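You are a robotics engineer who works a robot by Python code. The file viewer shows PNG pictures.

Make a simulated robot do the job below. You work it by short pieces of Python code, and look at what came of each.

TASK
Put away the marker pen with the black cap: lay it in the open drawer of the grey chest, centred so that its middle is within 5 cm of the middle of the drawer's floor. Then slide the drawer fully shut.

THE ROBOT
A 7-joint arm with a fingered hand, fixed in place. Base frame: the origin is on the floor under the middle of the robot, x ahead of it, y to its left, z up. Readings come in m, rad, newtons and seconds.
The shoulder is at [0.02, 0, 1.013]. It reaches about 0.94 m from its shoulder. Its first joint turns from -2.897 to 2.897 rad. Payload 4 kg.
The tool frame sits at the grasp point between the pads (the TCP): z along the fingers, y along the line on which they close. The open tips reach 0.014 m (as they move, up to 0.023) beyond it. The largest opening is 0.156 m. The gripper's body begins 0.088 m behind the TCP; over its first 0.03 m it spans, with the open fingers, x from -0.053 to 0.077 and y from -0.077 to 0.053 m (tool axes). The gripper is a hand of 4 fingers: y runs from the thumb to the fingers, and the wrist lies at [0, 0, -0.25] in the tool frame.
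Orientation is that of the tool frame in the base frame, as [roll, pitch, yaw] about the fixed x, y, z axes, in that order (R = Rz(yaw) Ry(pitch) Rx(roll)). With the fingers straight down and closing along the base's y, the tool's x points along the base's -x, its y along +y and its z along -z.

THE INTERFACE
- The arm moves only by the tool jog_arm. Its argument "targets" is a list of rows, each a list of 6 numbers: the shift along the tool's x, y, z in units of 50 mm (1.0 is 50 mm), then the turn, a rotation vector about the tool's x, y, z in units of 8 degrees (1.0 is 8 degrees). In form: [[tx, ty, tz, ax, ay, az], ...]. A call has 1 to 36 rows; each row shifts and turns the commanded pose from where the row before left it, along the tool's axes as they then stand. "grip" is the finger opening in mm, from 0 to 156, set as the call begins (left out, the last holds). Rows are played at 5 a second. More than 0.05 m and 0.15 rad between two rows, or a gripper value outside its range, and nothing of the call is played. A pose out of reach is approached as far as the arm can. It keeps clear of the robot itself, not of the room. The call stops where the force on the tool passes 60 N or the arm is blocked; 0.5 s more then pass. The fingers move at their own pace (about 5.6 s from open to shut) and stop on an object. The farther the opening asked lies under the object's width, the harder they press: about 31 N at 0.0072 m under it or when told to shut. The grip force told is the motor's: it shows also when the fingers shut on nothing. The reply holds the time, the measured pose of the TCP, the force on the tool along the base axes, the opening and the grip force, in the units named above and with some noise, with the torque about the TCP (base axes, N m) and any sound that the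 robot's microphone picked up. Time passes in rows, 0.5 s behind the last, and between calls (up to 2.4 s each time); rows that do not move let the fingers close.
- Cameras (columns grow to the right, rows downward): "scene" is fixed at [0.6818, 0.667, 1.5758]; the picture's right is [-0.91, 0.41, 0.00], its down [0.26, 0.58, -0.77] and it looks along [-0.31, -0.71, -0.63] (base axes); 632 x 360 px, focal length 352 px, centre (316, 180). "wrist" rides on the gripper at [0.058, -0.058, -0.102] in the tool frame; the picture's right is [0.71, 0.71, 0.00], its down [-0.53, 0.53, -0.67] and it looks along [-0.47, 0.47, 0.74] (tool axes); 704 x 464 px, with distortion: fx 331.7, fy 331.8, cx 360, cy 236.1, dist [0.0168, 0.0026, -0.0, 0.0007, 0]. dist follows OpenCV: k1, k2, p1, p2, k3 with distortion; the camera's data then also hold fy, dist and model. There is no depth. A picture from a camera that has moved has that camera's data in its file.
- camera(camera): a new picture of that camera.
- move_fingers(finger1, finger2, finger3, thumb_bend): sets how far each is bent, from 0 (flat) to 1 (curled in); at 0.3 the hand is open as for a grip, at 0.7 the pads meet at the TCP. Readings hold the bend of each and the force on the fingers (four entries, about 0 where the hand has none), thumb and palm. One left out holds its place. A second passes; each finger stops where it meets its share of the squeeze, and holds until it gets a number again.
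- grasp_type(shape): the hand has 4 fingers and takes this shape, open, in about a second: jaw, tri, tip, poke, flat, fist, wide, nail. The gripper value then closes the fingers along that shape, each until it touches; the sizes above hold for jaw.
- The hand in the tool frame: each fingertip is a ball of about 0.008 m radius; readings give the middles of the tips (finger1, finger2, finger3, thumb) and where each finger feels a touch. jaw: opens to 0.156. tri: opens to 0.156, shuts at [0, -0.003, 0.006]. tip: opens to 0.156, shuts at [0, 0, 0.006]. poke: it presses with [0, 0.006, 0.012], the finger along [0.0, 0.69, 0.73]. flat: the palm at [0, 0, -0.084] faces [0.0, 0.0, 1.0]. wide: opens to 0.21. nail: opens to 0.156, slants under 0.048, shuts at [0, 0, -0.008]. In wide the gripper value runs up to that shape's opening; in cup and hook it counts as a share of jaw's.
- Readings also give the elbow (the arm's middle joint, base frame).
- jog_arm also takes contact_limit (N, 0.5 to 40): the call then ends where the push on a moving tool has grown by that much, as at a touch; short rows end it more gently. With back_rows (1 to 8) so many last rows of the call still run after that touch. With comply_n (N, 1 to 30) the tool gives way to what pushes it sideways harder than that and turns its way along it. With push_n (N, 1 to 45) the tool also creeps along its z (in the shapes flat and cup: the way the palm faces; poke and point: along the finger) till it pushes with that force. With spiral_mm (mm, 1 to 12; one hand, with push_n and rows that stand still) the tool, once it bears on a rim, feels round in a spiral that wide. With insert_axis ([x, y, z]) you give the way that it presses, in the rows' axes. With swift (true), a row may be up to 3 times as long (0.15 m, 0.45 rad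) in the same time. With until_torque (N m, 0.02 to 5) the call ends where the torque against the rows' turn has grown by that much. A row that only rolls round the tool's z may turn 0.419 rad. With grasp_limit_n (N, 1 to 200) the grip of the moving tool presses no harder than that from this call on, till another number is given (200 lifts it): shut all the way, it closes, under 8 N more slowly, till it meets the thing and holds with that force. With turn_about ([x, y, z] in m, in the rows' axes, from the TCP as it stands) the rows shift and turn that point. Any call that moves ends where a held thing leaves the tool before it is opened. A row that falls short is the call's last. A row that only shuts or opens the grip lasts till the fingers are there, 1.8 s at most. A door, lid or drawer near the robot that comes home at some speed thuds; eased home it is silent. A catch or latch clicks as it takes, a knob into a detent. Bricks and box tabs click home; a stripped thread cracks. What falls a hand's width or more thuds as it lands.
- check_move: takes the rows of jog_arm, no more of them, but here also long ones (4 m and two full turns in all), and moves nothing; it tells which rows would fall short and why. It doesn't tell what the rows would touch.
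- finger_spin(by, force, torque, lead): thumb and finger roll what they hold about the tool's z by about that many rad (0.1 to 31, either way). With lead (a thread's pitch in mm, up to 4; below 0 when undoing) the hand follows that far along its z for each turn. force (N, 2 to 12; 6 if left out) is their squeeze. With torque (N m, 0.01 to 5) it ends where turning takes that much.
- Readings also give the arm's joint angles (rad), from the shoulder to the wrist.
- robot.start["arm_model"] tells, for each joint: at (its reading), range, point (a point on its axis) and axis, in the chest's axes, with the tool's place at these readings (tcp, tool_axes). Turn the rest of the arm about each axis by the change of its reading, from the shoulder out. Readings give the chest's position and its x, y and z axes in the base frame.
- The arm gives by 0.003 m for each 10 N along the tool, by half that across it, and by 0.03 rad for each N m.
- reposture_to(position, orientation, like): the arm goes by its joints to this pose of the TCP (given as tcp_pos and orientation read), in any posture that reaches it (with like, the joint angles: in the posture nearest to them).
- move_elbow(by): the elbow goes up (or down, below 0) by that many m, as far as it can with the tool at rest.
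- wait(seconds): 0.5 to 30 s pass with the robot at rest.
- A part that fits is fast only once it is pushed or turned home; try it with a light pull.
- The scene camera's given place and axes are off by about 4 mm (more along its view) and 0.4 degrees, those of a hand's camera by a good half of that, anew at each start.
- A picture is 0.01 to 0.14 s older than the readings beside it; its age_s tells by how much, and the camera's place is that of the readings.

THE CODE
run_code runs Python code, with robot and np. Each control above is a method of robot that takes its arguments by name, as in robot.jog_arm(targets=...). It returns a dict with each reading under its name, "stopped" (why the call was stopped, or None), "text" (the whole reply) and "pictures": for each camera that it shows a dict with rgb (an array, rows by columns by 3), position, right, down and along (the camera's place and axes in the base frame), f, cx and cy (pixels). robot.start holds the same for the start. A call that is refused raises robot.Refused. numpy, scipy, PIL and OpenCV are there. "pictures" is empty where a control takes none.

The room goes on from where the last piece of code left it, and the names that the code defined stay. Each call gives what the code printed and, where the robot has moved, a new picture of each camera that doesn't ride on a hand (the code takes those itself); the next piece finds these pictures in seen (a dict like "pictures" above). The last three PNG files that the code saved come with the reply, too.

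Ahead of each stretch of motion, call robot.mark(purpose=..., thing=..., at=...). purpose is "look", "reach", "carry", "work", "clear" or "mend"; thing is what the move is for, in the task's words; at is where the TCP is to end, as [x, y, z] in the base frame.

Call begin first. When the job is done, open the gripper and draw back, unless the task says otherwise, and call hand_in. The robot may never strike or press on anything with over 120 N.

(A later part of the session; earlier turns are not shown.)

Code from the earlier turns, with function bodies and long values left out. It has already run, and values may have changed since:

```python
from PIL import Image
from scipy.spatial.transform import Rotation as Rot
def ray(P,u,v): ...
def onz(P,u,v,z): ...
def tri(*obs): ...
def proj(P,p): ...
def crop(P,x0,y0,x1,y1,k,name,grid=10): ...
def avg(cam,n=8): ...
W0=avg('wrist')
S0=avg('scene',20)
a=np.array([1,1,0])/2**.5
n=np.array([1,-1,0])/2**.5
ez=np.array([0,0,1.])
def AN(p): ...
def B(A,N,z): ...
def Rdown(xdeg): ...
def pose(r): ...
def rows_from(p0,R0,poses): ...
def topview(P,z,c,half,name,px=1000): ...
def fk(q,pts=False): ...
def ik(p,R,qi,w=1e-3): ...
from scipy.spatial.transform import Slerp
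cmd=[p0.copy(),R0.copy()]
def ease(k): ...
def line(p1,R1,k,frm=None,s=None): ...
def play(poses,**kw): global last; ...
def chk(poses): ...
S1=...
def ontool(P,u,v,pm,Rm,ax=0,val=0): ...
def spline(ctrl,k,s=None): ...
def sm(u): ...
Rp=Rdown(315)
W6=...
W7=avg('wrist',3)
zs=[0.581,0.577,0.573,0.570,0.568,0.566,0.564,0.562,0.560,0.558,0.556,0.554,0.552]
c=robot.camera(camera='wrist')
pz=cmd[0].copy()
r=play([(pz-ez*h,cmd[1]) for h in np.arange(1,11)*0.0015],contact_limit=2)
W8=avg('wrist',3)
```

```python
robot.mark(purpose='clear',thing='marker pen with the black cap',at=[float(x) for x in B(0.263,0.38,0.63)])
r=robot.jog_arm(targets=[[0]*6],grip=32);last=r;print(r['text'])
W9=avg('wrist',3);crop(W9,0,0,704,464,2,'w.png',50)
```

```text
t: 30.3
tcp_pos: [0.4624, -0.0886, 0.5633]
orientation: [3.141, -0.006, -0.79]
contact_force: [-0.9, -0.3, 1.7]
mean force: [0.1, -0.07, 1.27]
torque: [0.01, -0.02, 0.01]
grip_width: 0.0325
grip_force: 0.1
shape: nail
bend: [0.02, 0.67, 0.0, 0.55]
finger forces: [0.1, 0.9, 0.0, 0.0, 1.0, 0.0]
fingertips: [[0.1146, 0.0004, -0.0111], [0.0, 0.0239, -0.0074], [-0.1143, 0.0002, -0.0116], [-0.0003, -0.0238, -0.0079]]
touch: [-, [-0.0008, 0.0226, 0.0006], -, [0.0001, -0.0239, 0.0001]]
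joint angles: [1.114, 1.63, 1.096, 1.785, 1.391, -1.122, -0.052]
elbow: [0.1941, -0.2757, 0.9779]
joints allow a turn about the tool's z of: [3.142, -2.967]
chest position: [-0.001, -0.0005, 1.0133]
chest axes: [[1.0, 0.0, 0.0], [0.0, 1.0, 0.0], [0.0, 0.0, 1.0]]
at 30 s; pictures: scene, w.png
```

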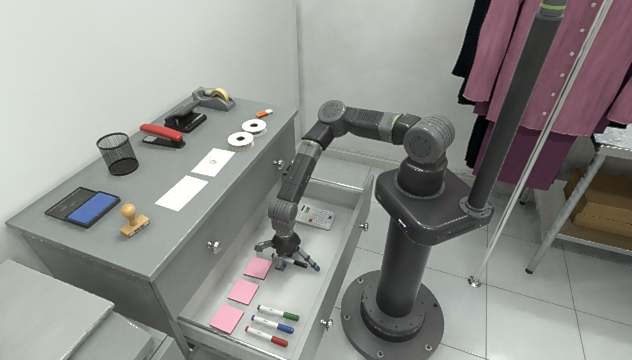

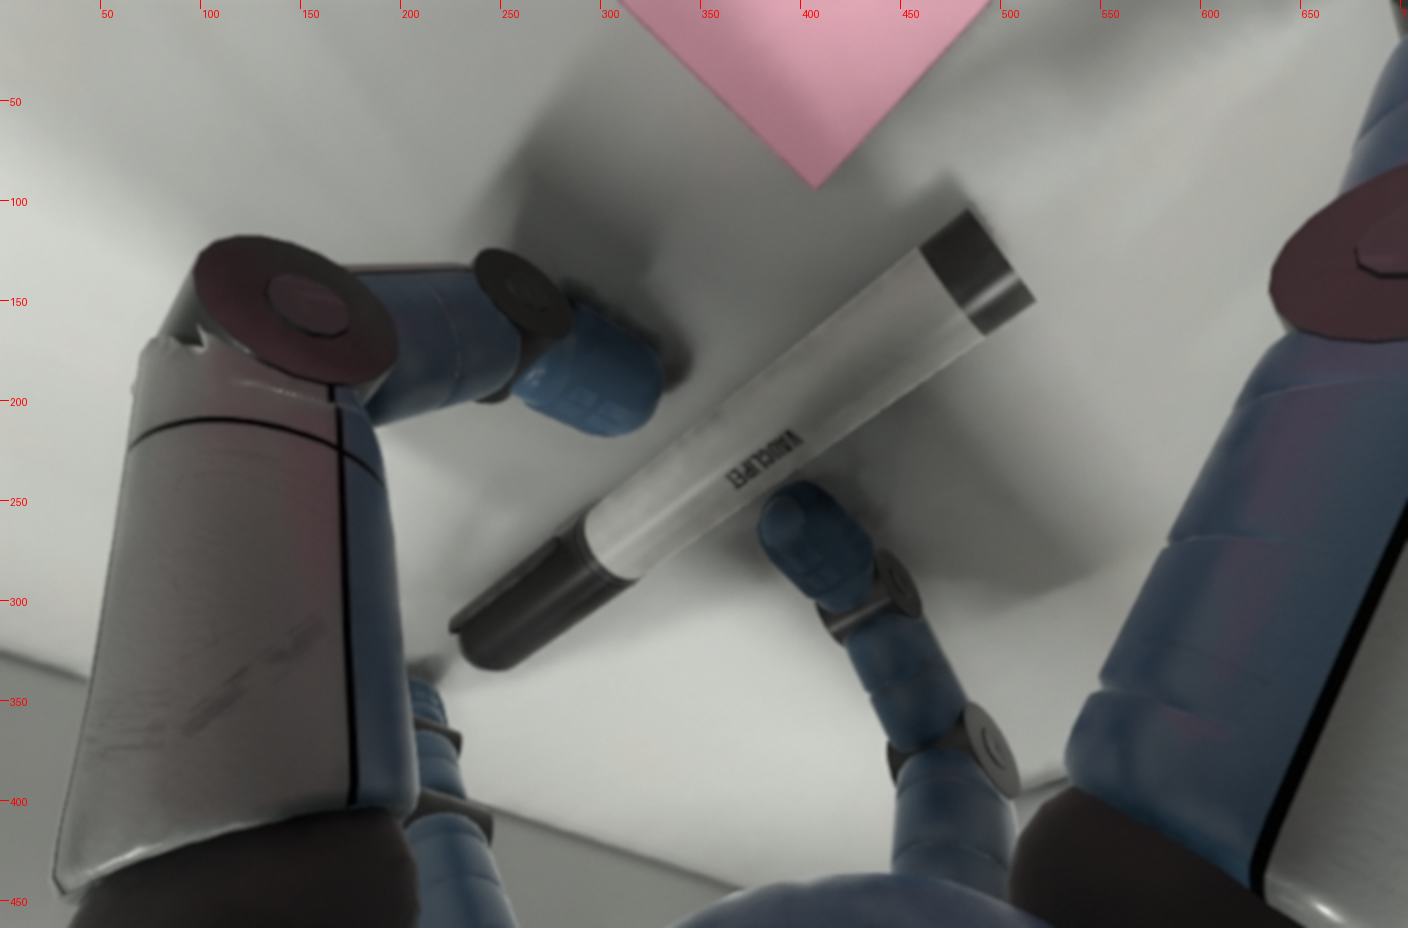

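```python
cmd[0],cmd[1]=pose(last)
robot.mark(purpose='clear',thing='marker pen with the black cap',at=[float(x) for x in B(0.265,0.365,0.66)])
P,s=spline([cmd[0],cmd[0]+ez*0.06,B(0.265,0.365,0.66)],7)
r=play([(p,cmd[1]) for p in P])
W10=avg('wrist',3);crop(W10,0,0,704,464,2,'w.png',50)
robot.mark(purpose='reach',thing='drawer',at=[float(x) for x in B(0.31,0.135,0.67)])
r=robot.grasp_type(shape='fist');last=r;print(r['text'])
S10=avg('scene');crop(S10,220,170,380,310,8,'a.png',10)
def tilt(R,deg): return Rot.from_rotvec(np.cross(-ez,n)*np.radians(deg)).as_matrix()@R
Rpush=tilt(Rdown(360),35);print('z axis',AN(Rpush[:,2]))
P,s=spline([cmd[0],B(0.275,0.33,0.80),B(0.31,0.12,0.81),B(0.31,0.115,0.68),B(0.31,0.14,0.67)],20)
sl=Slerp([0,1],Rot.from_matrix([cmd[1],Rpush]))
path=[(p,sl(sm(u/0.85)).as_matrix()) for p,u in zip(P,s)]
path2=line(B(0.31,0.50,0.67),Rpush,6,frm=path[-1])
q=np.array(last['joint angles'])
for p,R in path+path2:
    q,e=ik(p,R,q);J=fk(q,True)[2];print(AN(p),q,round(e,4),'elbow',AN(J[3]),'wrist',J[5])
chk(path+path2)
def onA(P,u,v,A):
    o,d_=ray(P,u,v);return AN(o+d_*(A-o@a)/(d_@a))
print('upper knob',onA(S0,218,246.5,0.4717),onA(S0,280,164.5,0.078),'root',onA(S0,209.5,244.5,0.4717))
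print('plate',[onz(S1,u,v,0.70) for u,v in [(378,178),(380,195),(420,225),(440,226),(492,205)]])
```

```text
t: 32.2
tcp_pos: [0.4435, -0.0719, 0.6585]
orientation: [3.141, -0.006, -0.79]
contact_force: [0.6, 0.5, 0.1]
torque: [0.04, 0.03, -0.02]
grip_width: 0.0317
grip_force: 0.1
shape: nail
bend: [0.02, 0.67, 0.0, 0.56]
finger forces: [0.0, 0.0, 0.0, 0.0, 0.0, 0.1]
fingertips: [[0.1146, 0.0004, -0.0111], [0.0002, 0.0236, -0.0068], [-0.1151, 0.0001, -0.0107], [0.0008, -0.0249, -0.0068]]
joint angles: [1.185, 1.484, 1.244, 1.979, 1.515, -1.237, 0.009]
elbow: [0.1761, -0.2926, 1.0307]
joints allow a turn about the tool's z of: [2.967, -2.967]
chest position: [-0.001, -0.0005, 1.0133]
chest axes: [[1.0, 0.0, 0.0], [0.0, 1.0, 0.0], [0.0, 0.0, 1.0]]
cmd [ 0.4455 -0.0707  0.66  ] AN [0.2628 0.3644 0.6585]
t: 33.8
tcp_pos: [0.4436, -0.0719, 0.6584]
orientation: [3.141, -0.006, -0.79]
contact_force: [-0.2, 0.5, -1.0]
torque: [-0.02, 0.02, 0.0]
grip_width: 0.0
grip_force: 0.0
shape: fist
bend: [0.97, 0.82, 0.94, 1.0]
finger forces: [0.0, 0.0, 0.0, 0.1, 0.0, 0.1]
fingertips: [[-0.0168, 0.007, -0.0422], [-0.0057, -0.0055, -0.0142], [0.0174, -0.0099, -0.0349], [0.0001, 0.0179, -0.0514]]
joint angles: [1.185, 1.485, 1.244, 1.977, 1.515, -1.239, 0.007]
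elbow: [0.1757, -0.2861, 1.0315]
chest position: [-0.001, -0.0005, 1.0133]
chest axes: [[1.0, 0.0, 0.0], [0.0, 1.0, 0.0], [0.0, 0.0, 1.0]]
z axis [-0.      0.5736 -0.8192]
[0.2659 0.3617 0.6722] [ 1.1846  1.4614  1.2701  2.0029  1.528  -1.2576  0.0163] 0.0 elbow [-0.0793  0.3273  1.0376] wrist [ 0.4418 -0.064   0.9226]
[0.2671 0.3571 0.6871] [ 1.1852  1.4351  1.296   2.0323  1.539  -1.2776  0.0222] 0.0 elbow [-0.0789  0.3266  1.0471] wrist [ 0.4377 -0.056   0.9374]
[0.2687 0.3508 0.7043] [ 1.1838  1.4038  1.3268  2.0676  1.5502 -1.3012  0.0292] 0.0 elbow [-0.0776  0.3255  1.0583] wrist [ 0.4318 -0.0452  0.9543]
[0.2706 0.3424 0.723 ] [ 1.1792  1.3684  1.3623  2.1087  1.5609 -1.328   0.0378] 0.0 elbow [-0.0751  0.3242  1.071 ] wrist [ 0.4238 -0.0312  0.9725]
[0.2731 0.3312 0.7426] [ 1.1699  1.3297  1.4016  2.1552  1.5708 -1.3578  0.0492] 0.0 elbow [-0.0709  0.3225  1.0847] wrist [ 0.4131 -0.0135  0.991 ]
[0.2761 0.3166 0.7618] [ 1.1533  1.2892  1.4433  2.2066  1.5795 -1.3898  0.0655] 0.0 elbow [-0.0643  0.3205  1.099 ] wrist [0.3991 0.0081 1.0086]
[0.2796 0.2982 0.7791] [ 1.1257  1.2486  1.4841  2.2616  1.5862 -1.4232  0.09  ] 0.0 elbow [-0.0542  0.3187  1.1131] wrist [0.3814 0.0335 1.0236]
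[0.2837 0.2758 0.7929] [ 1.0818  1.2097  1.5186  2.3177  1.5899 -1.4569  0.1257] 0.0 elbow [-0.0394  0.317   1.1263] wrist [0.3602 0.0623 1.0342]
[0.2882 0.2504 0.8016] [ 1.0168  1.1744  1.5401  2.3708  1.5894 -1.4897  0.1738] 0.0 elbow [-0.0185  0.3155  1.1377] wrist [0.3361 0.0932 1.0388]
[0.2928 0.2234 0.8051] [ 0.9284  1.144   1.5434  2.416   1.5848 -1.5216  0.2328] 0.0 elbow [0.0088 0.3133 1.1469] wrist [0.3103 0.1243 1.0376]
[0.2973 0.1961 0.8049] [ 0.8193  1.1198  1.5301  2.4489  1.5802 -1.5541  0.2977] 0.0 elbow [0.0415 0.3089 1.1536] wrist [0.2842 0.1545 1.0322]
[0.3017 0.1695 0.8013] [ 0.6935  1.1051  1.4995  2.4677  1.5745 -1.5865  0.3656] 0.0 elbow [0.078  0.3016 1.1569] wrist [0.2587 0.1827 1.0231]
[0.3057 0.1449 0.7921] [ 0.5584  1.106   1.4462  2.4726  1.5589 -1.6153  0.4341] 0.0 elbow [0.1162 0.2914 1.1549] wrist [0.2354 0.2078 1.0087]
[0.3087 0.1263 0.775 ] [ 0.4321  1.1268  1.3671  2.4665  1.5201 -1.6344  0.4954] 0.0 elbow [0.1513 0.2804 1.1461] wrist [0.2168 0.2265 0.987 ]
[0.3099 0.1181 0.7524] [ 0.3408  1.1601  1.2749  2.4555  1.457  -1.6397  0.5365] 0.0 elbow [0.1766 0.2722 1.1331] wrist [0.2058 0.2356 0.9605]
[0.31   0.1173 0.7298] [ 0.2834  1.1941  1.1891  2.4422  1.3889 -1.6353  0.5602] 0.0 elbow [0.1927 0.2674 1.1199] wrist [0.2008 0.2378 0.935 ]
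[0.31   0.1187 0.7092] [ 0.2563  1.228   1.1239  2.4239  1.3341 -1.6198  0.5817] 0.0 elbow [0.2007 0.2666 1.1073] wrist [0.2016 0.2368 0.9143]
[0.31   0.1227 0.6913] [ 0.2423  1.2555  1.0689  2.4056  1.2846 -1.6023  0.5927] 0.0 elbow [0.205 0.267 1.097] wrist [0.2044 0.234  0.8964]
[0.31   0.13   0.6775] [ 0.2434  1.2722  1.0254  2.3906  1.2421 -1.5823  0.5912] 0.0 elbow [0.205  0.2692 1.0904] wrist [0.2096 0.2289 0.8826]
[0.31 0.14 0.67] [ 0.2598  1.274   0.9981  2.3827  1.2119 -1.5614  0.5771] 0.0 elbow [0.2005 0.2729 1.089 ] wrist [0.2167 0.2217 0.8751]
[0.31   0.1833 0.67  ] [ 0.3675  1.2205  0.9686  2.381   1.1619 -1.4852  0.4823] 0.0 elbow [0.1693 0.2878 1.105 ] wrist [0.2473 0.1911 0.8751]
[0.31   0.2467 0.67  ] [ 0.5037  1.1546  0.9291  2.345   1.1036 -1.3655  0.3415] 0.0 elbow [0.1282 0.3006 1.1243] wrist [0.2921 0.1463 0.8751]
[0.31 0.32 0.67] [ 0.6245  1.1059  0.8882  2.2568  1.0646 -1.2258  0.1782] 0.0 elbow [0.0911 0.3072 1.138 ] wrist [0.344  0.0945 0.8751]
[0.31   0.3933 0.67  ] [ 0.7047  1.0908  0.8513  2.1246  1.06   -1.0952  0.0123] 0.0 elbow [0.0663 0.3111 1.1416] wrist [0.3958 0.0426 0.8751]
[0.31   0.4567 0.67  ] [ 0.7446  1.1042  0.8229  1.9783  1.0849 -0.9942 -0.1397] 0.0 elbow [0.0538 0.315  1.1369] wrist [ 0.4406 -0.0022  0.8751]
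[0.31 0.5  0.67] [ 0.7584  1.1269  0.8061  1.8615  1.118  -0.9326 -0.2523] 0.0 elbow [0.0493 0.3184 1.1296] wrist [ 0.4712 -0.0328  0.8751]
every row is in reach
fingertips at the last pose, as now bent (base frame): [[0.539, -0.125, 0.7], [0.562, -0.125, 0.677], [0.576, -0.111, 0.702], [0.55, -0.13, 0.719]]
upper knob [0.4717 0.4787 0.837 ] [0.078  0.4834 0.8355] root [0.4717 0.5065 0.8334]
plate [array([ 0.0208, -0.2205,  0.7   ]), array([ 0.0672, -0.1312,  0.7   ]), array([0.0245, 0.0545, 0.7   ]), array([-0.0345,  0.0857,  0.7   ]), array([-0.2733,  0.0789,  0.7   ])]
at 34 s; pictures: scene, w.png, a.png
```

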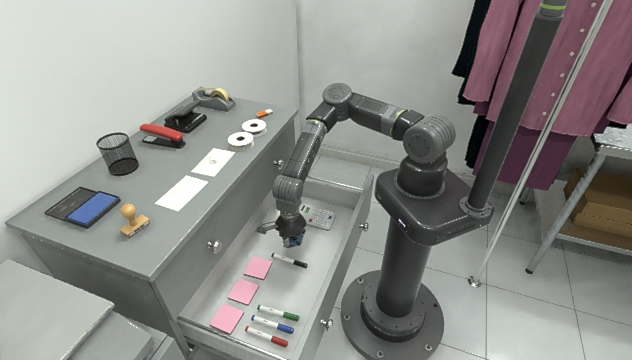

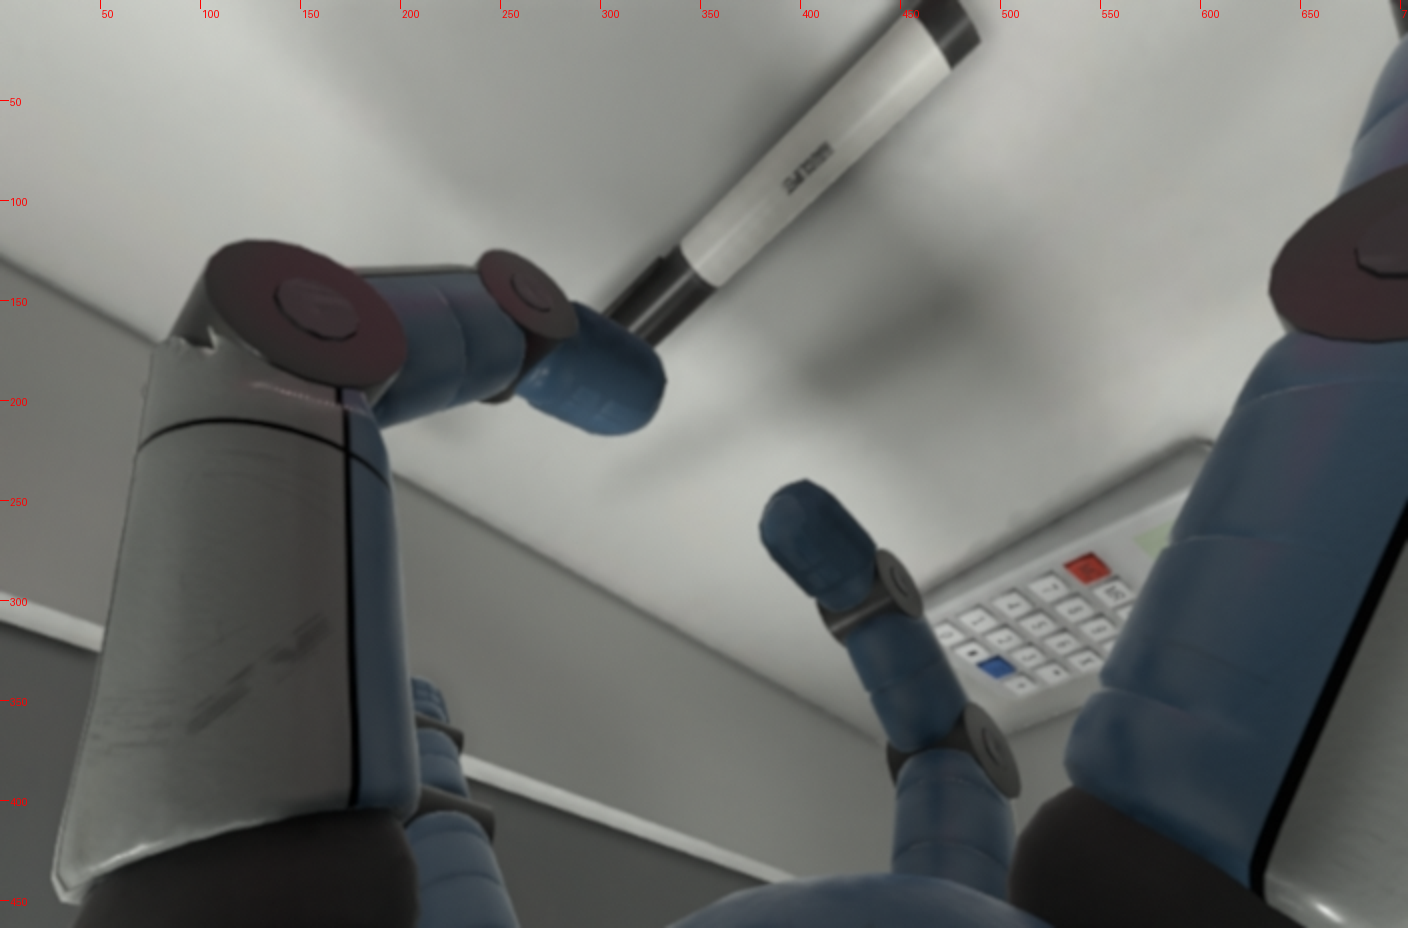

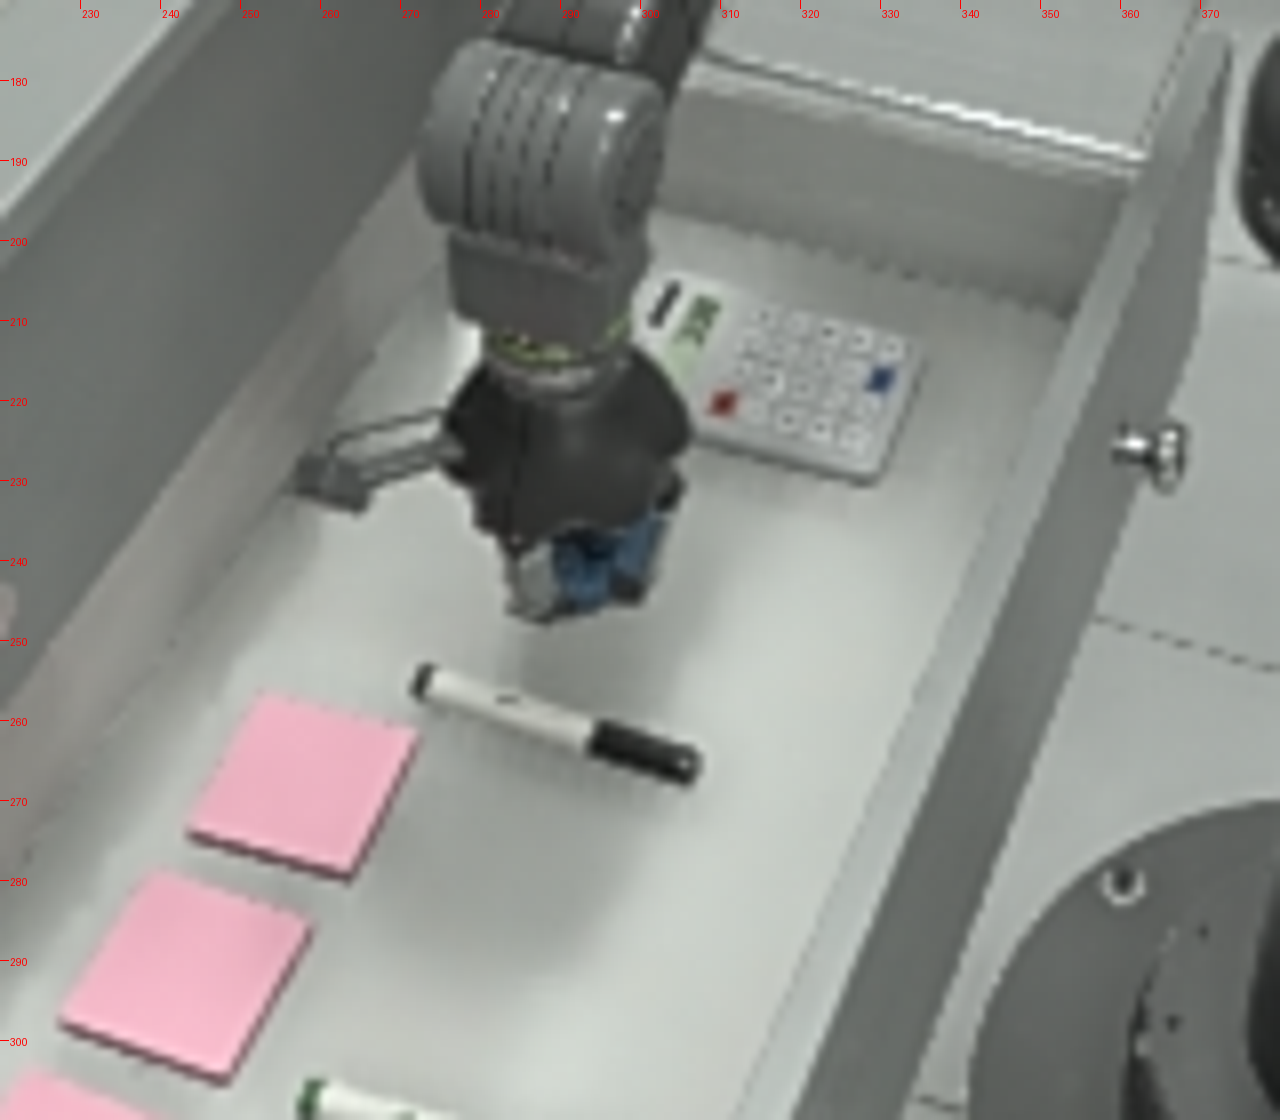

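```python
pc=(onz(S10,271.8,255,0.571)+onz(S10,307.5,266,0.571))/2
bk=(AN(onz(S0,282.5,192,0.562))[1]+AN(onz(S0,192.5,320,0.562))[1])/2;fr=AN(onz(W10,600/2,586/2,0.562))[1]
fa=AN(onz(S0,354,209.5,0.562))[0];na=AN(onz(W0,200,91.7,0.562))[0]
print('pen',AN(pc),'floor middle',(fa+na)/2,(bk+fr)/2)
robot.mark(purpose='reach',thing='drawer',at=[float(x) for x in path[-1][0]])
r=play(path)
W11=avg('wrist',3);crop(W11,0,0,704,464,2,'w.png',50);S11=avg('scene');crop(S11,240,130,460,330,5,'a.png',10)
```

```text
pen [0.2615 0.3779 0.571 ] floor middle 0.2692116406612889 0.3847379115168448
t: 38.5
tcp_pos: [0.3184, 0.119, 0.6701]
orientation: [2.684, -0.414, 0.103]
contact_force: [0.1, -0.6, -0.8]
torque: [0.02, -0.02, 0.01]
grip_width: 0.0
grip_force: 0.0
shape: fist
bend: [1.0, 0.92, 1.0, 1.0]
finger forces: [0.1, 0.0, 0.0, 0.1, 0.0, 0.0]
fingertips: [[-0.0125, 0.0046, -0.0682], [-0.0055, -0.0196, -0.0285], [0.0172, -0.0035, -0.0553], [0.001, 0.0086, -0.0726]]
joint angles: [0.251, 1.246, 0.986, 2.384, 1.223, -1.532, 0.578]
elbow: [0.3299, -0.0494, 1.0979]
joints allow a turn about the tool's z of: [2.618, -3.665]
chest position: [-0.001, -0.0005, 1.0133]
chest axes: [[1.0, 0.0, 0.0], [0.0, 1.0, 0.0], [0.0, 0.0, 1.0]]
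cmd [0.3182 0.1202 0.67  ] AN [0.3093 0.141  0.6701]
at 38 s; pictures: scene, w.png, a.png
```

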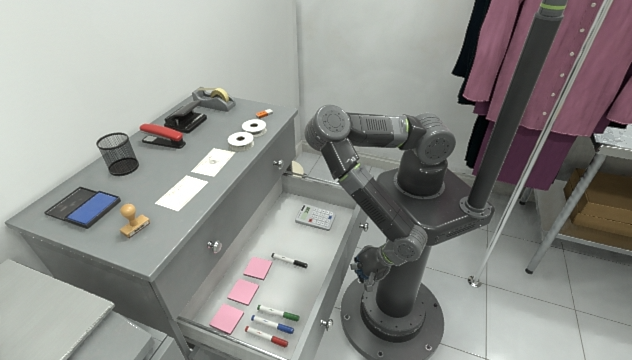

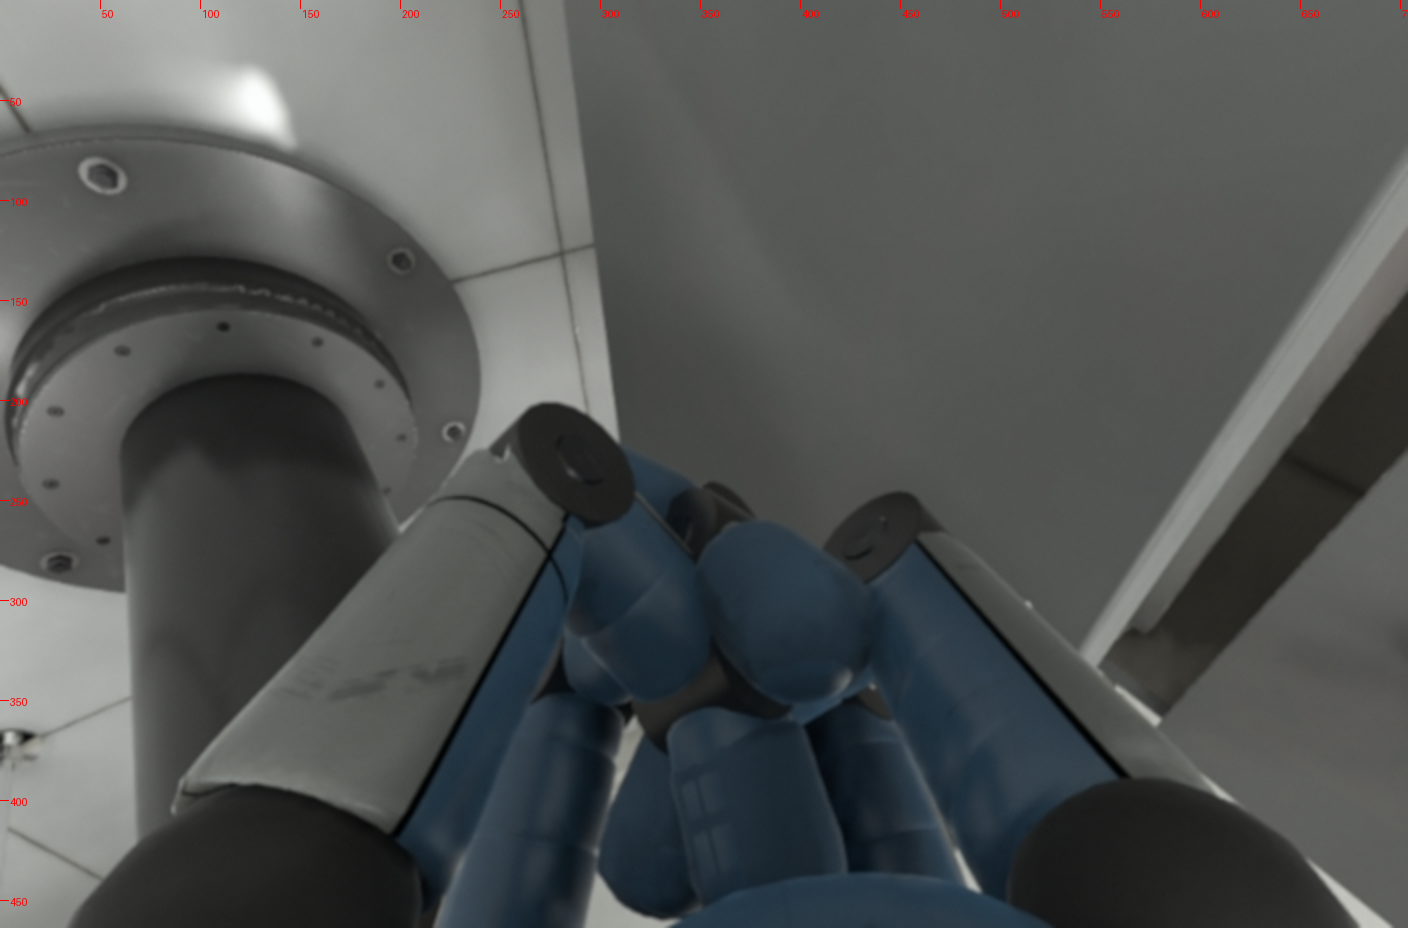

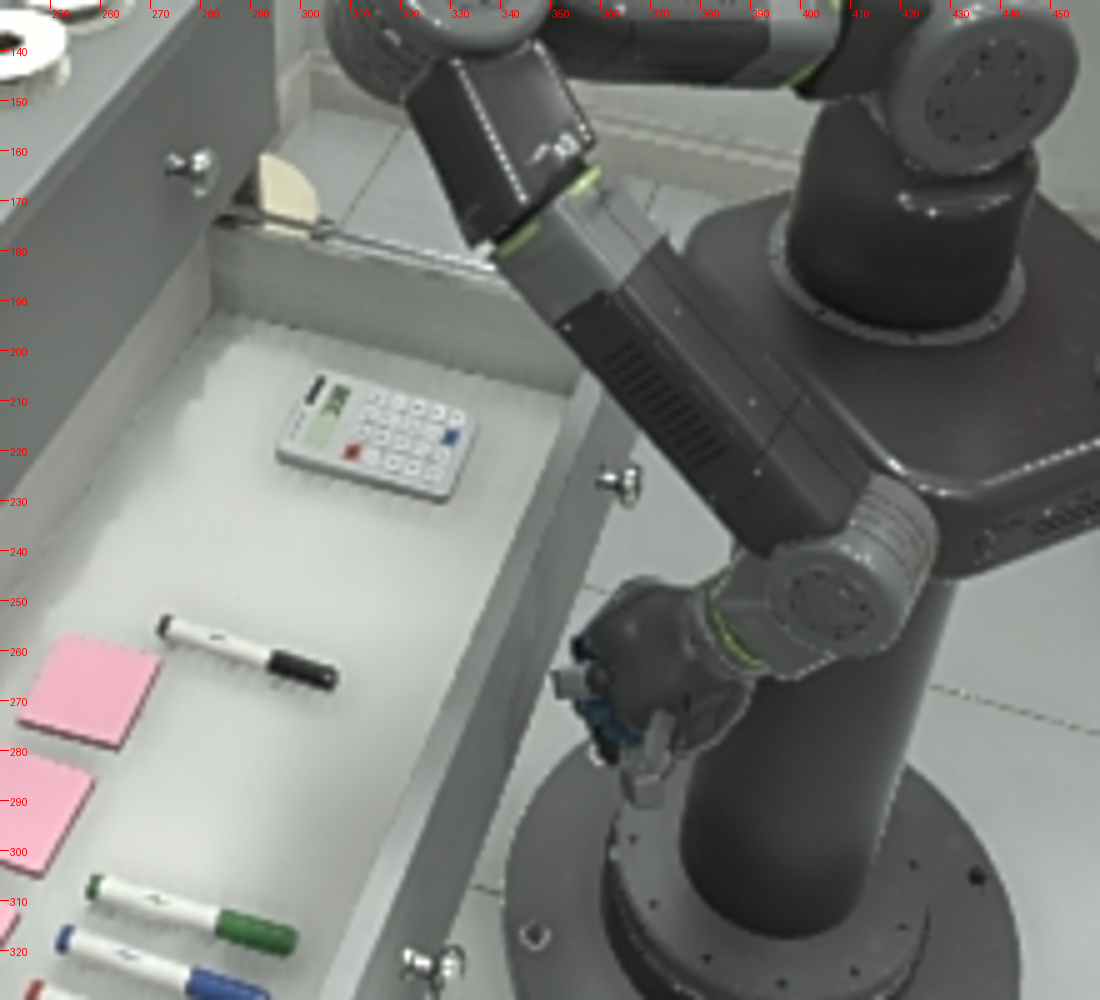

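```python
def onN(P,u,v,N):
    o,d_=ray(P,u,v);return AN(o+d_*(N-o@n)/(d_@n))
print('front edges',onN(W11,592/2,220/2,0.184),onN(W11,1250/2,390/2,0.184))
Rpush=tilt(Rdown(360),42)
robot.mark(purpose='work',thing='drawer',at=[float(x) for x in B(0.305,0.507,0.65)])
p1=line(B(0.305,0.175,0.65),Rpush,5,s=np.arange(1,6)/5)
p2=line(B(0.305,0.235,0.65),Rpush,12,frm=p1[-1],s=np.arange(1,13)/12)
if chk(p1+p2+[(B(0.305,0.52,0.65),Rpush)]):
    r=play(p1+p2,contact_limit=25)
    S12=avg('scene');crop(S12,160,130,420,360,5,'a.png',10)
    print('knob',onA(S12,0,0,0.4717) if False else '')
```

```text
front edges [0.2968 0.184  0.5236] [0.3399 0.184  0.7318]
every row is in reach
fingertips at the last pose, as now bent (base frame): [[0.539, -0.126, 0.696], [0.568, -0.121, 0.659], [0.572, -0.121, 0.697], [0.548, -0.124, 0.707]]
t: 43.1
tcp_pos: [0.3814, 0.0514, 0.6494]
orientation: [2.573, -0.491, 0.152]
contact_force: [-2.5, 2.9, -2.8]
torque: [-0.17, -0.15, 0.04]
grip_width: 0.0
grip_force: 0.0
shape: fist
bend: [1.0, 0.92, 1.0, 1.0]
finger forces: [0.1, 0.1, 0.0, 0.2, 0.0, 0.0]
fingertips: [[-0.0125, 0.0046, -0.0682], [-0.0055, -0.0196, -0.0285], [0.0172, -0.0035, -0.0553], [-0.0002, 0.0116, -0.0716]]
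joint angles: [0.316, 1.211, 0.801, 2.325, 1.042, -1.475, 0.52]
elbow: [0.3274, -0.0749, 1.102]
joints allow a turn about the tool's z of: [2.967, -3.665]
chest position: [-0.001, -0.0005, 1.0133]
chest axes: [[1.0, 0.0, 0.0], [0.0, 1.0, -0.0001], [0.0, 0.0001, 1.0]]
cmd [0.3818 0.0495 0.65  ] AN [0.306  0.2333 0.6494]
knob
at 43 s; pictures: scene, a.png
```

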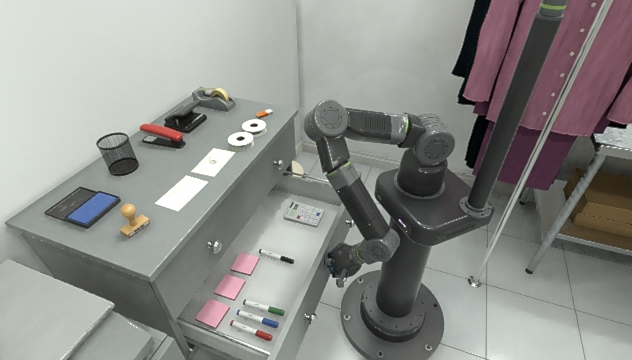

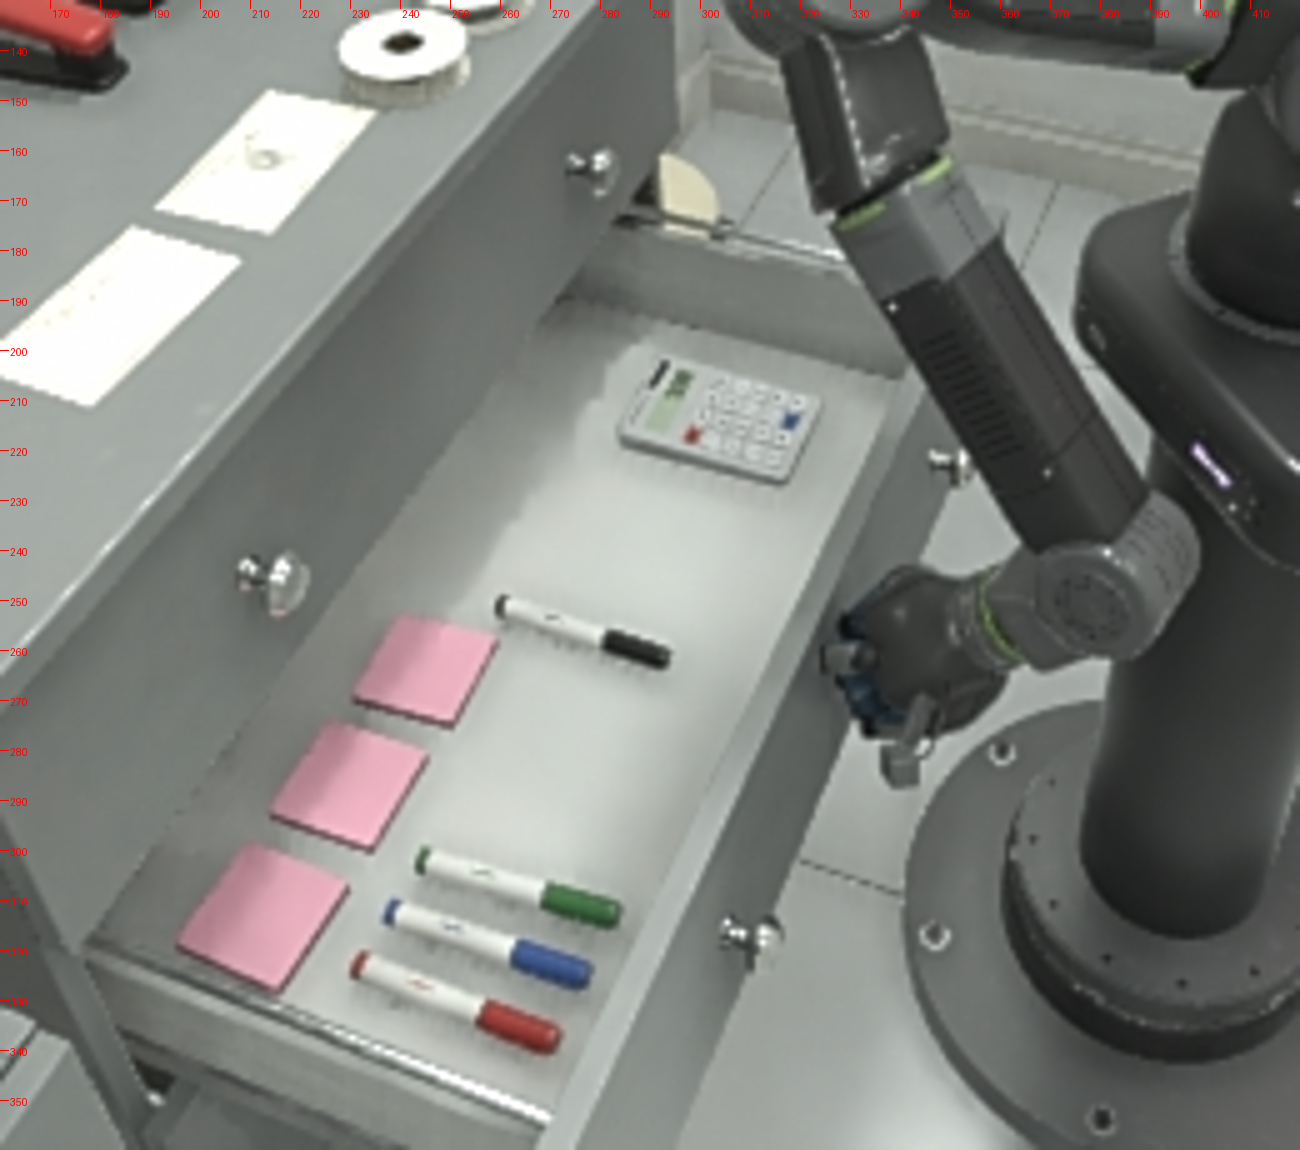

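```python
print('knob now',onA(S12,313.5,317.5,0.4717),'was',onA(S0,329.7,324,0.4717))
r=play(line(B(0.305,0.46,0.65),Rpush,18))
if not r['stopped'] and np.linalg.norm(r['contact_force'])<20:
    r=play(line(B(0.305,0.525,0.65),Rpush,20,s=np.arange(1,21)/20),contact_limit=12)
S13=avg('scene');crop(S13,140,100,400,360,5,'a.png',10);W13=avg('wrist',3);crop(W13,0,0,704,464,2,'w.png',50)
```

```text
knob now [0.4717 0.2039 0.6499] was [0.4717 0.1556 0.6465]
t: 47.4
tcp_pos: [0.5397, -0.1091, 0.649]
orientation: [2.572, -0.492, 0.155]
contact_force: [-1.3, 3.5, 0.3]
torque: [-0.2, -0.1, 0.08]
grip_width: 0.0
grip_force: 0.0
shape: fist
bend: [1.0, 0.92, 1.0, 1.0]
finger forces: [0.1, 0.1, 0.0, 0.0, 0.0, 0.0]
fingertips: [[-0.0125, 0.0046, -0.0682], [-0.0055, -0.0196, -0.0285], [0.0172, -0.0035, -0.0553], [0.0001, 0.0076, -0.0733]]
joint angles: [0.606, 1.11, 0.66, 1.991, 0.92, -1.025, 0.094]
elbow: [0.2825, -0.1538, 1.1336]
joints allow a turn about the tool's z of: [3.665, -6.283]
chest position: [-0.001, -0.0004, 1.0133]
chest axes: [[1.0, 0.0, 0.0], [0.0, 1.0, -0.0001], [0.0, 0.0001, 1.0]]
cmd [ 0.5409 -0.1096  0.65  ] AN [0.3045 0.4588 0.649 ]
t: 51.8
tcp_pos: [0.5778, -0.1455, 0.6497]
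orientation: [2.57, -0.497, 0.152]
contact_force: [-1.1, 0.2, 0.3]
torque: [-0.02, -0.1, 0.04]
grip_width: 0.0
grip_force: 0.1
shape: fist
bend: [1.0, 0.92, 1.0, 1.0]
finger forces: [0.0, 0.0, 0.1, 0.0, 0.1, 0.1]
fingertips: [[-0.0116, 0.0052, -0.0691], [-0.0055, -0.0196, -0.0285], [0.0172, -0.0035, -0.0553], [-0.0004, 0.0074, -0.0726]]
joint angles: [0.616, 1.124, 0.621, 1.854, 0.946, -0.92, -0.007]
elbow: [0.2831, -0.157, 1.1265]
joints allow a turn about the tool's z of: [3.84, -6.283]
chest position: [-0.001, -0.0005, 1.0133]
chest axes: [[1.0, 0.0, 0.0], [0.0, 1.0, 0.0], [0.0, 0.0, 1.0]]
heard: click
stopped in row 20: the force on the tool changed by as much as was asked; the commanded pose now lies on the row's line, as far along as the tool got
cmd [ 0.5778 -0.1455  0.6497] AN [0.3057 0.5115 0.6497]
at 52 s; pictures: scene, a.png, w.png
```

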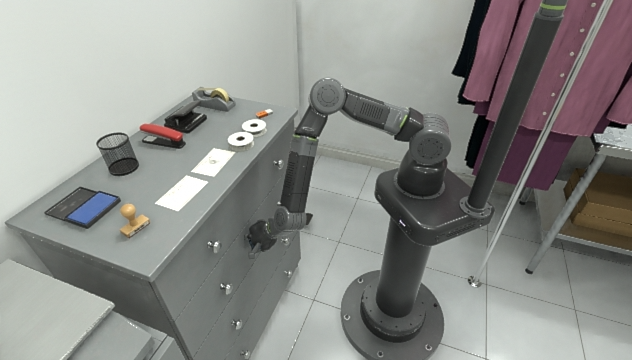

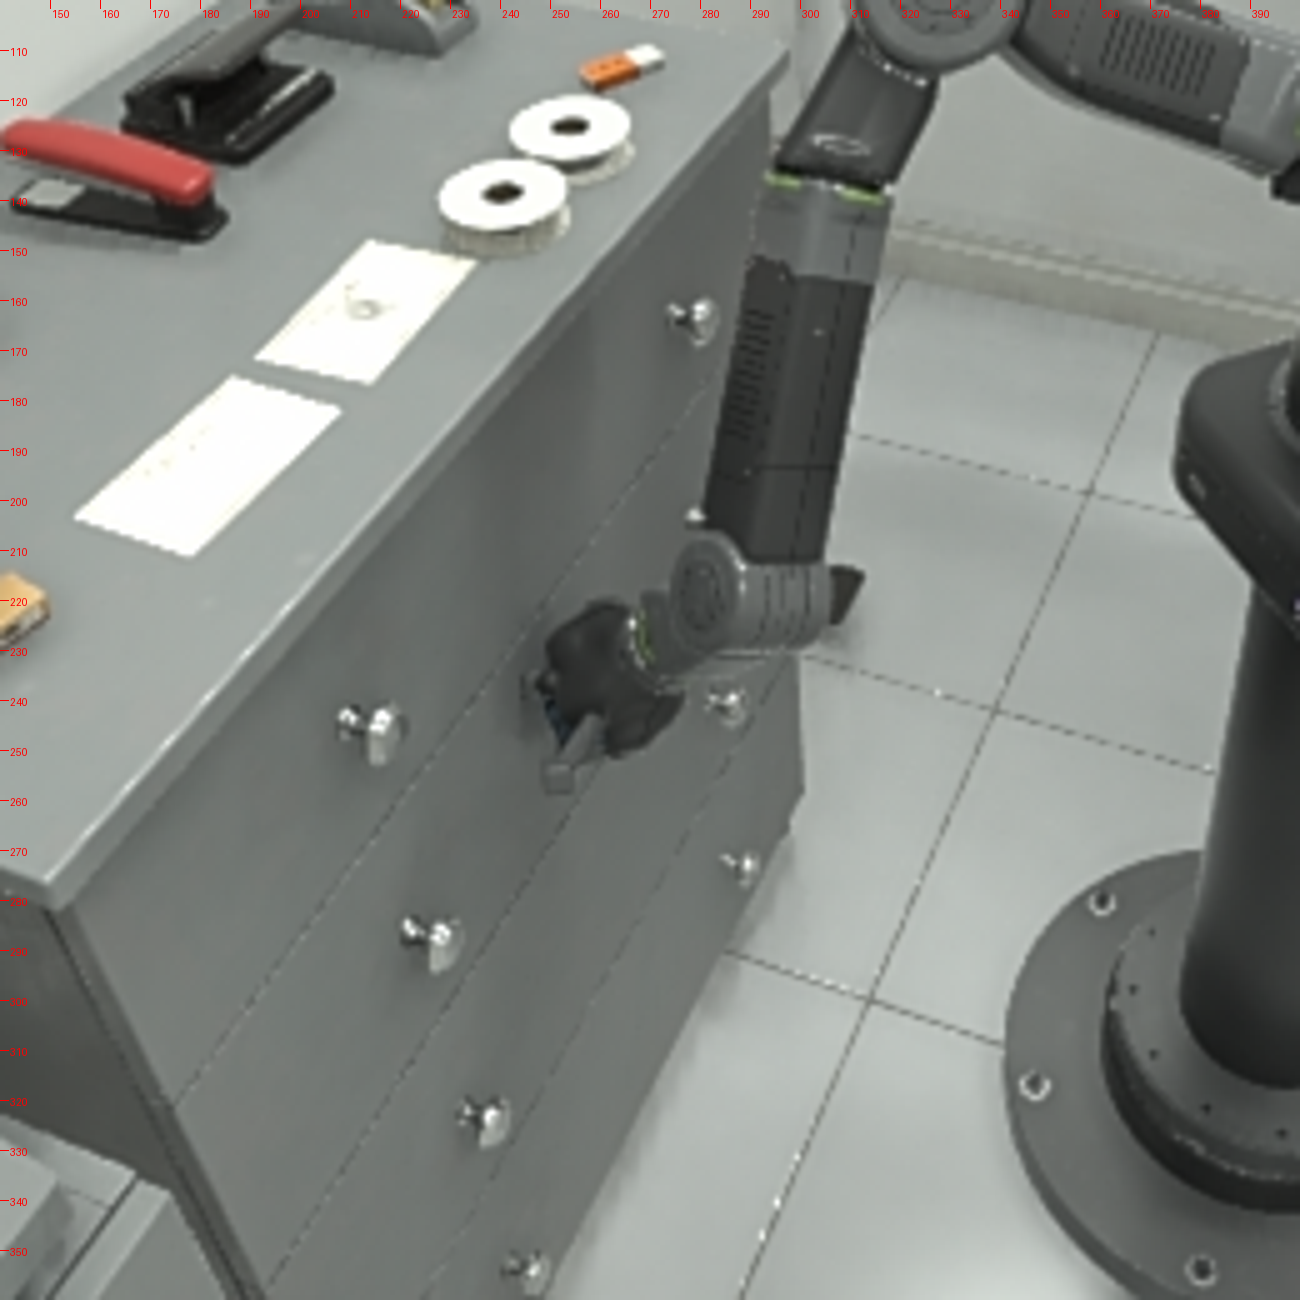

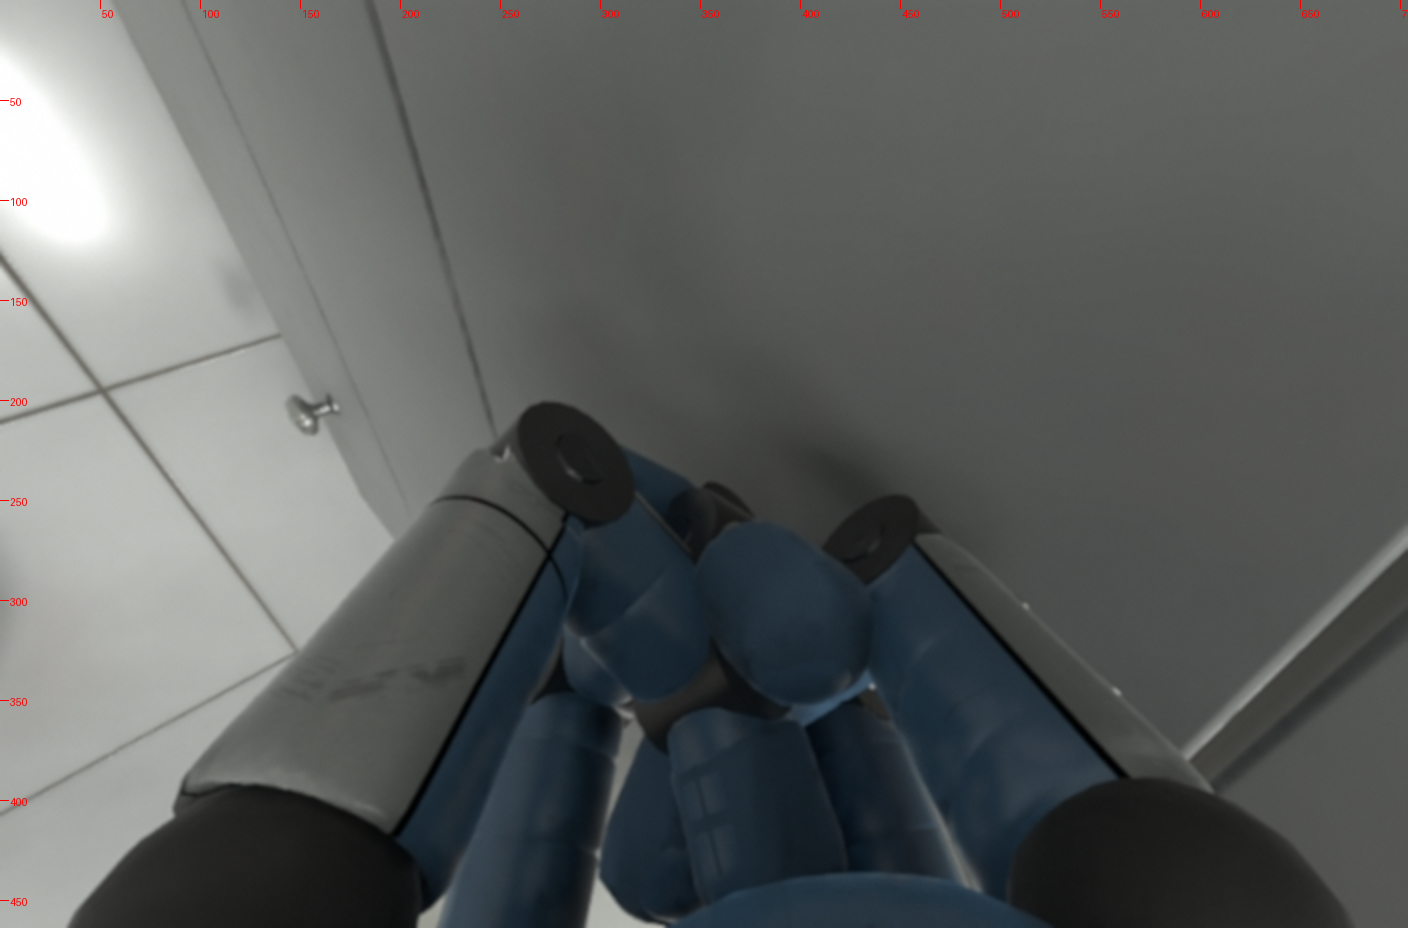

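```python
pe=B(0.305,0.32,0.75)
robot.mark(purpose='clear',thing='drawer',at=[float(x) for x in pe])
P,s=spline([cmd[0],B(0.305,0.41,0.65),pe],9)
r=play([(p,cmd[1]) for p in P])
r=robot.grasp_type(shape='jaw');print(r['text'])
S14=avg('scene');crop(S14,140,100,400,360,5,'a.png',10);W14=avg('wrist',3);crop(W14,0,0,704,464,2,'w.png',50)
Image.fromarray(np.vstack([S0['rgb'][70:290,:320],S14['rgb'][70:290,:320]])).resize((960,1320),Image.BICUBIC).save('b.png')
print('knobs',[onA(S14,u,v,0.4717) for u,v in [(217,246.5),(229,288),(239,324.5)]])
```

```text
t: 54.3
tcp_pos: [0.4435, -0.0114, 0.7518]
orientation: [2.577, -0.491, 0.149]
contact_force: [0.0, 0.1, 0.2]
torque: [0.01, 0.02, -0.01]
grip_width: 0.0
grip_force: 0.0
shape: fist
bend: [1.0, 0.92, 1.0, 1.0]
finger forces: [0.0, 0.0, 0.0, 0.0, 0.0, 0.1]
fingertips: [[-0.0136, 0.005, -0.0671], [-0.0055, -0.0196, -0.0285], [0.0172, -0.0035, -0.0553], [0.0002, 0.0104, -0.0721]]
joint angles: [0.572, 0.806, 0.925, 2.367, 1.227, -1.192, 0.215]
elbow: [0.2487, -0.1118, 1.223]
joints allow a turn about the tool's z of: [3.316, -3.316]
chest position: [-0.001, -0.0005, 1.0133]
chest axes: [[1.0, 0.0, 0.0], [0.0, 1.0, 0.0], [0.0, 0.0, 1.0]]
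cmd [ 0.4419 -0.0106  0.75  ] AN [0.3055 0.3217 0.7518]
t: 55.2
tcp_pos: [0.4437, -0.0114, 0.7517]
orientation: [2.577, -0.491, 0.149]
contact_force: [0.4, 0.6, 0.7]
torque: [0.02, -0.01, -0.01]
grip_width: 0.1507
grip_force: 0.0
shape: jaw
bend: [0.36, 0.38, 0.36, 0.33]
finger forces: [0.0, 0.0, 0.0, 0.0, 0.1, 0.0]
fingertips: [[0.0721, 0.0106, 0.0118], [0.0022, 0.0679, 0.014], [-0.0723, 0.0025, 0.0123], [0.0002, -0.0831, 0.0066]]
joint angles: [0.572, 0.806, 0.925, 2.365, 1.227, -1.192, 0.215]
elbow: [0.2487, -0.1118, 1.223]
chest position: [-0.001, -0.0005, 1.0133]
chest axes: [[1.0, 0.0, 0.0], [0.0, 1.0, 0.0], [0.0, 0.0, 1.0]]
knobs [array([0.4717, 0.4822, 0.8355]), array([0.4717, 0.4796, 0.6436]), array([0.4717, 0.4791, 0.4277])]
at 55 s; pictures: scene, a.png, w.png, b.png
```

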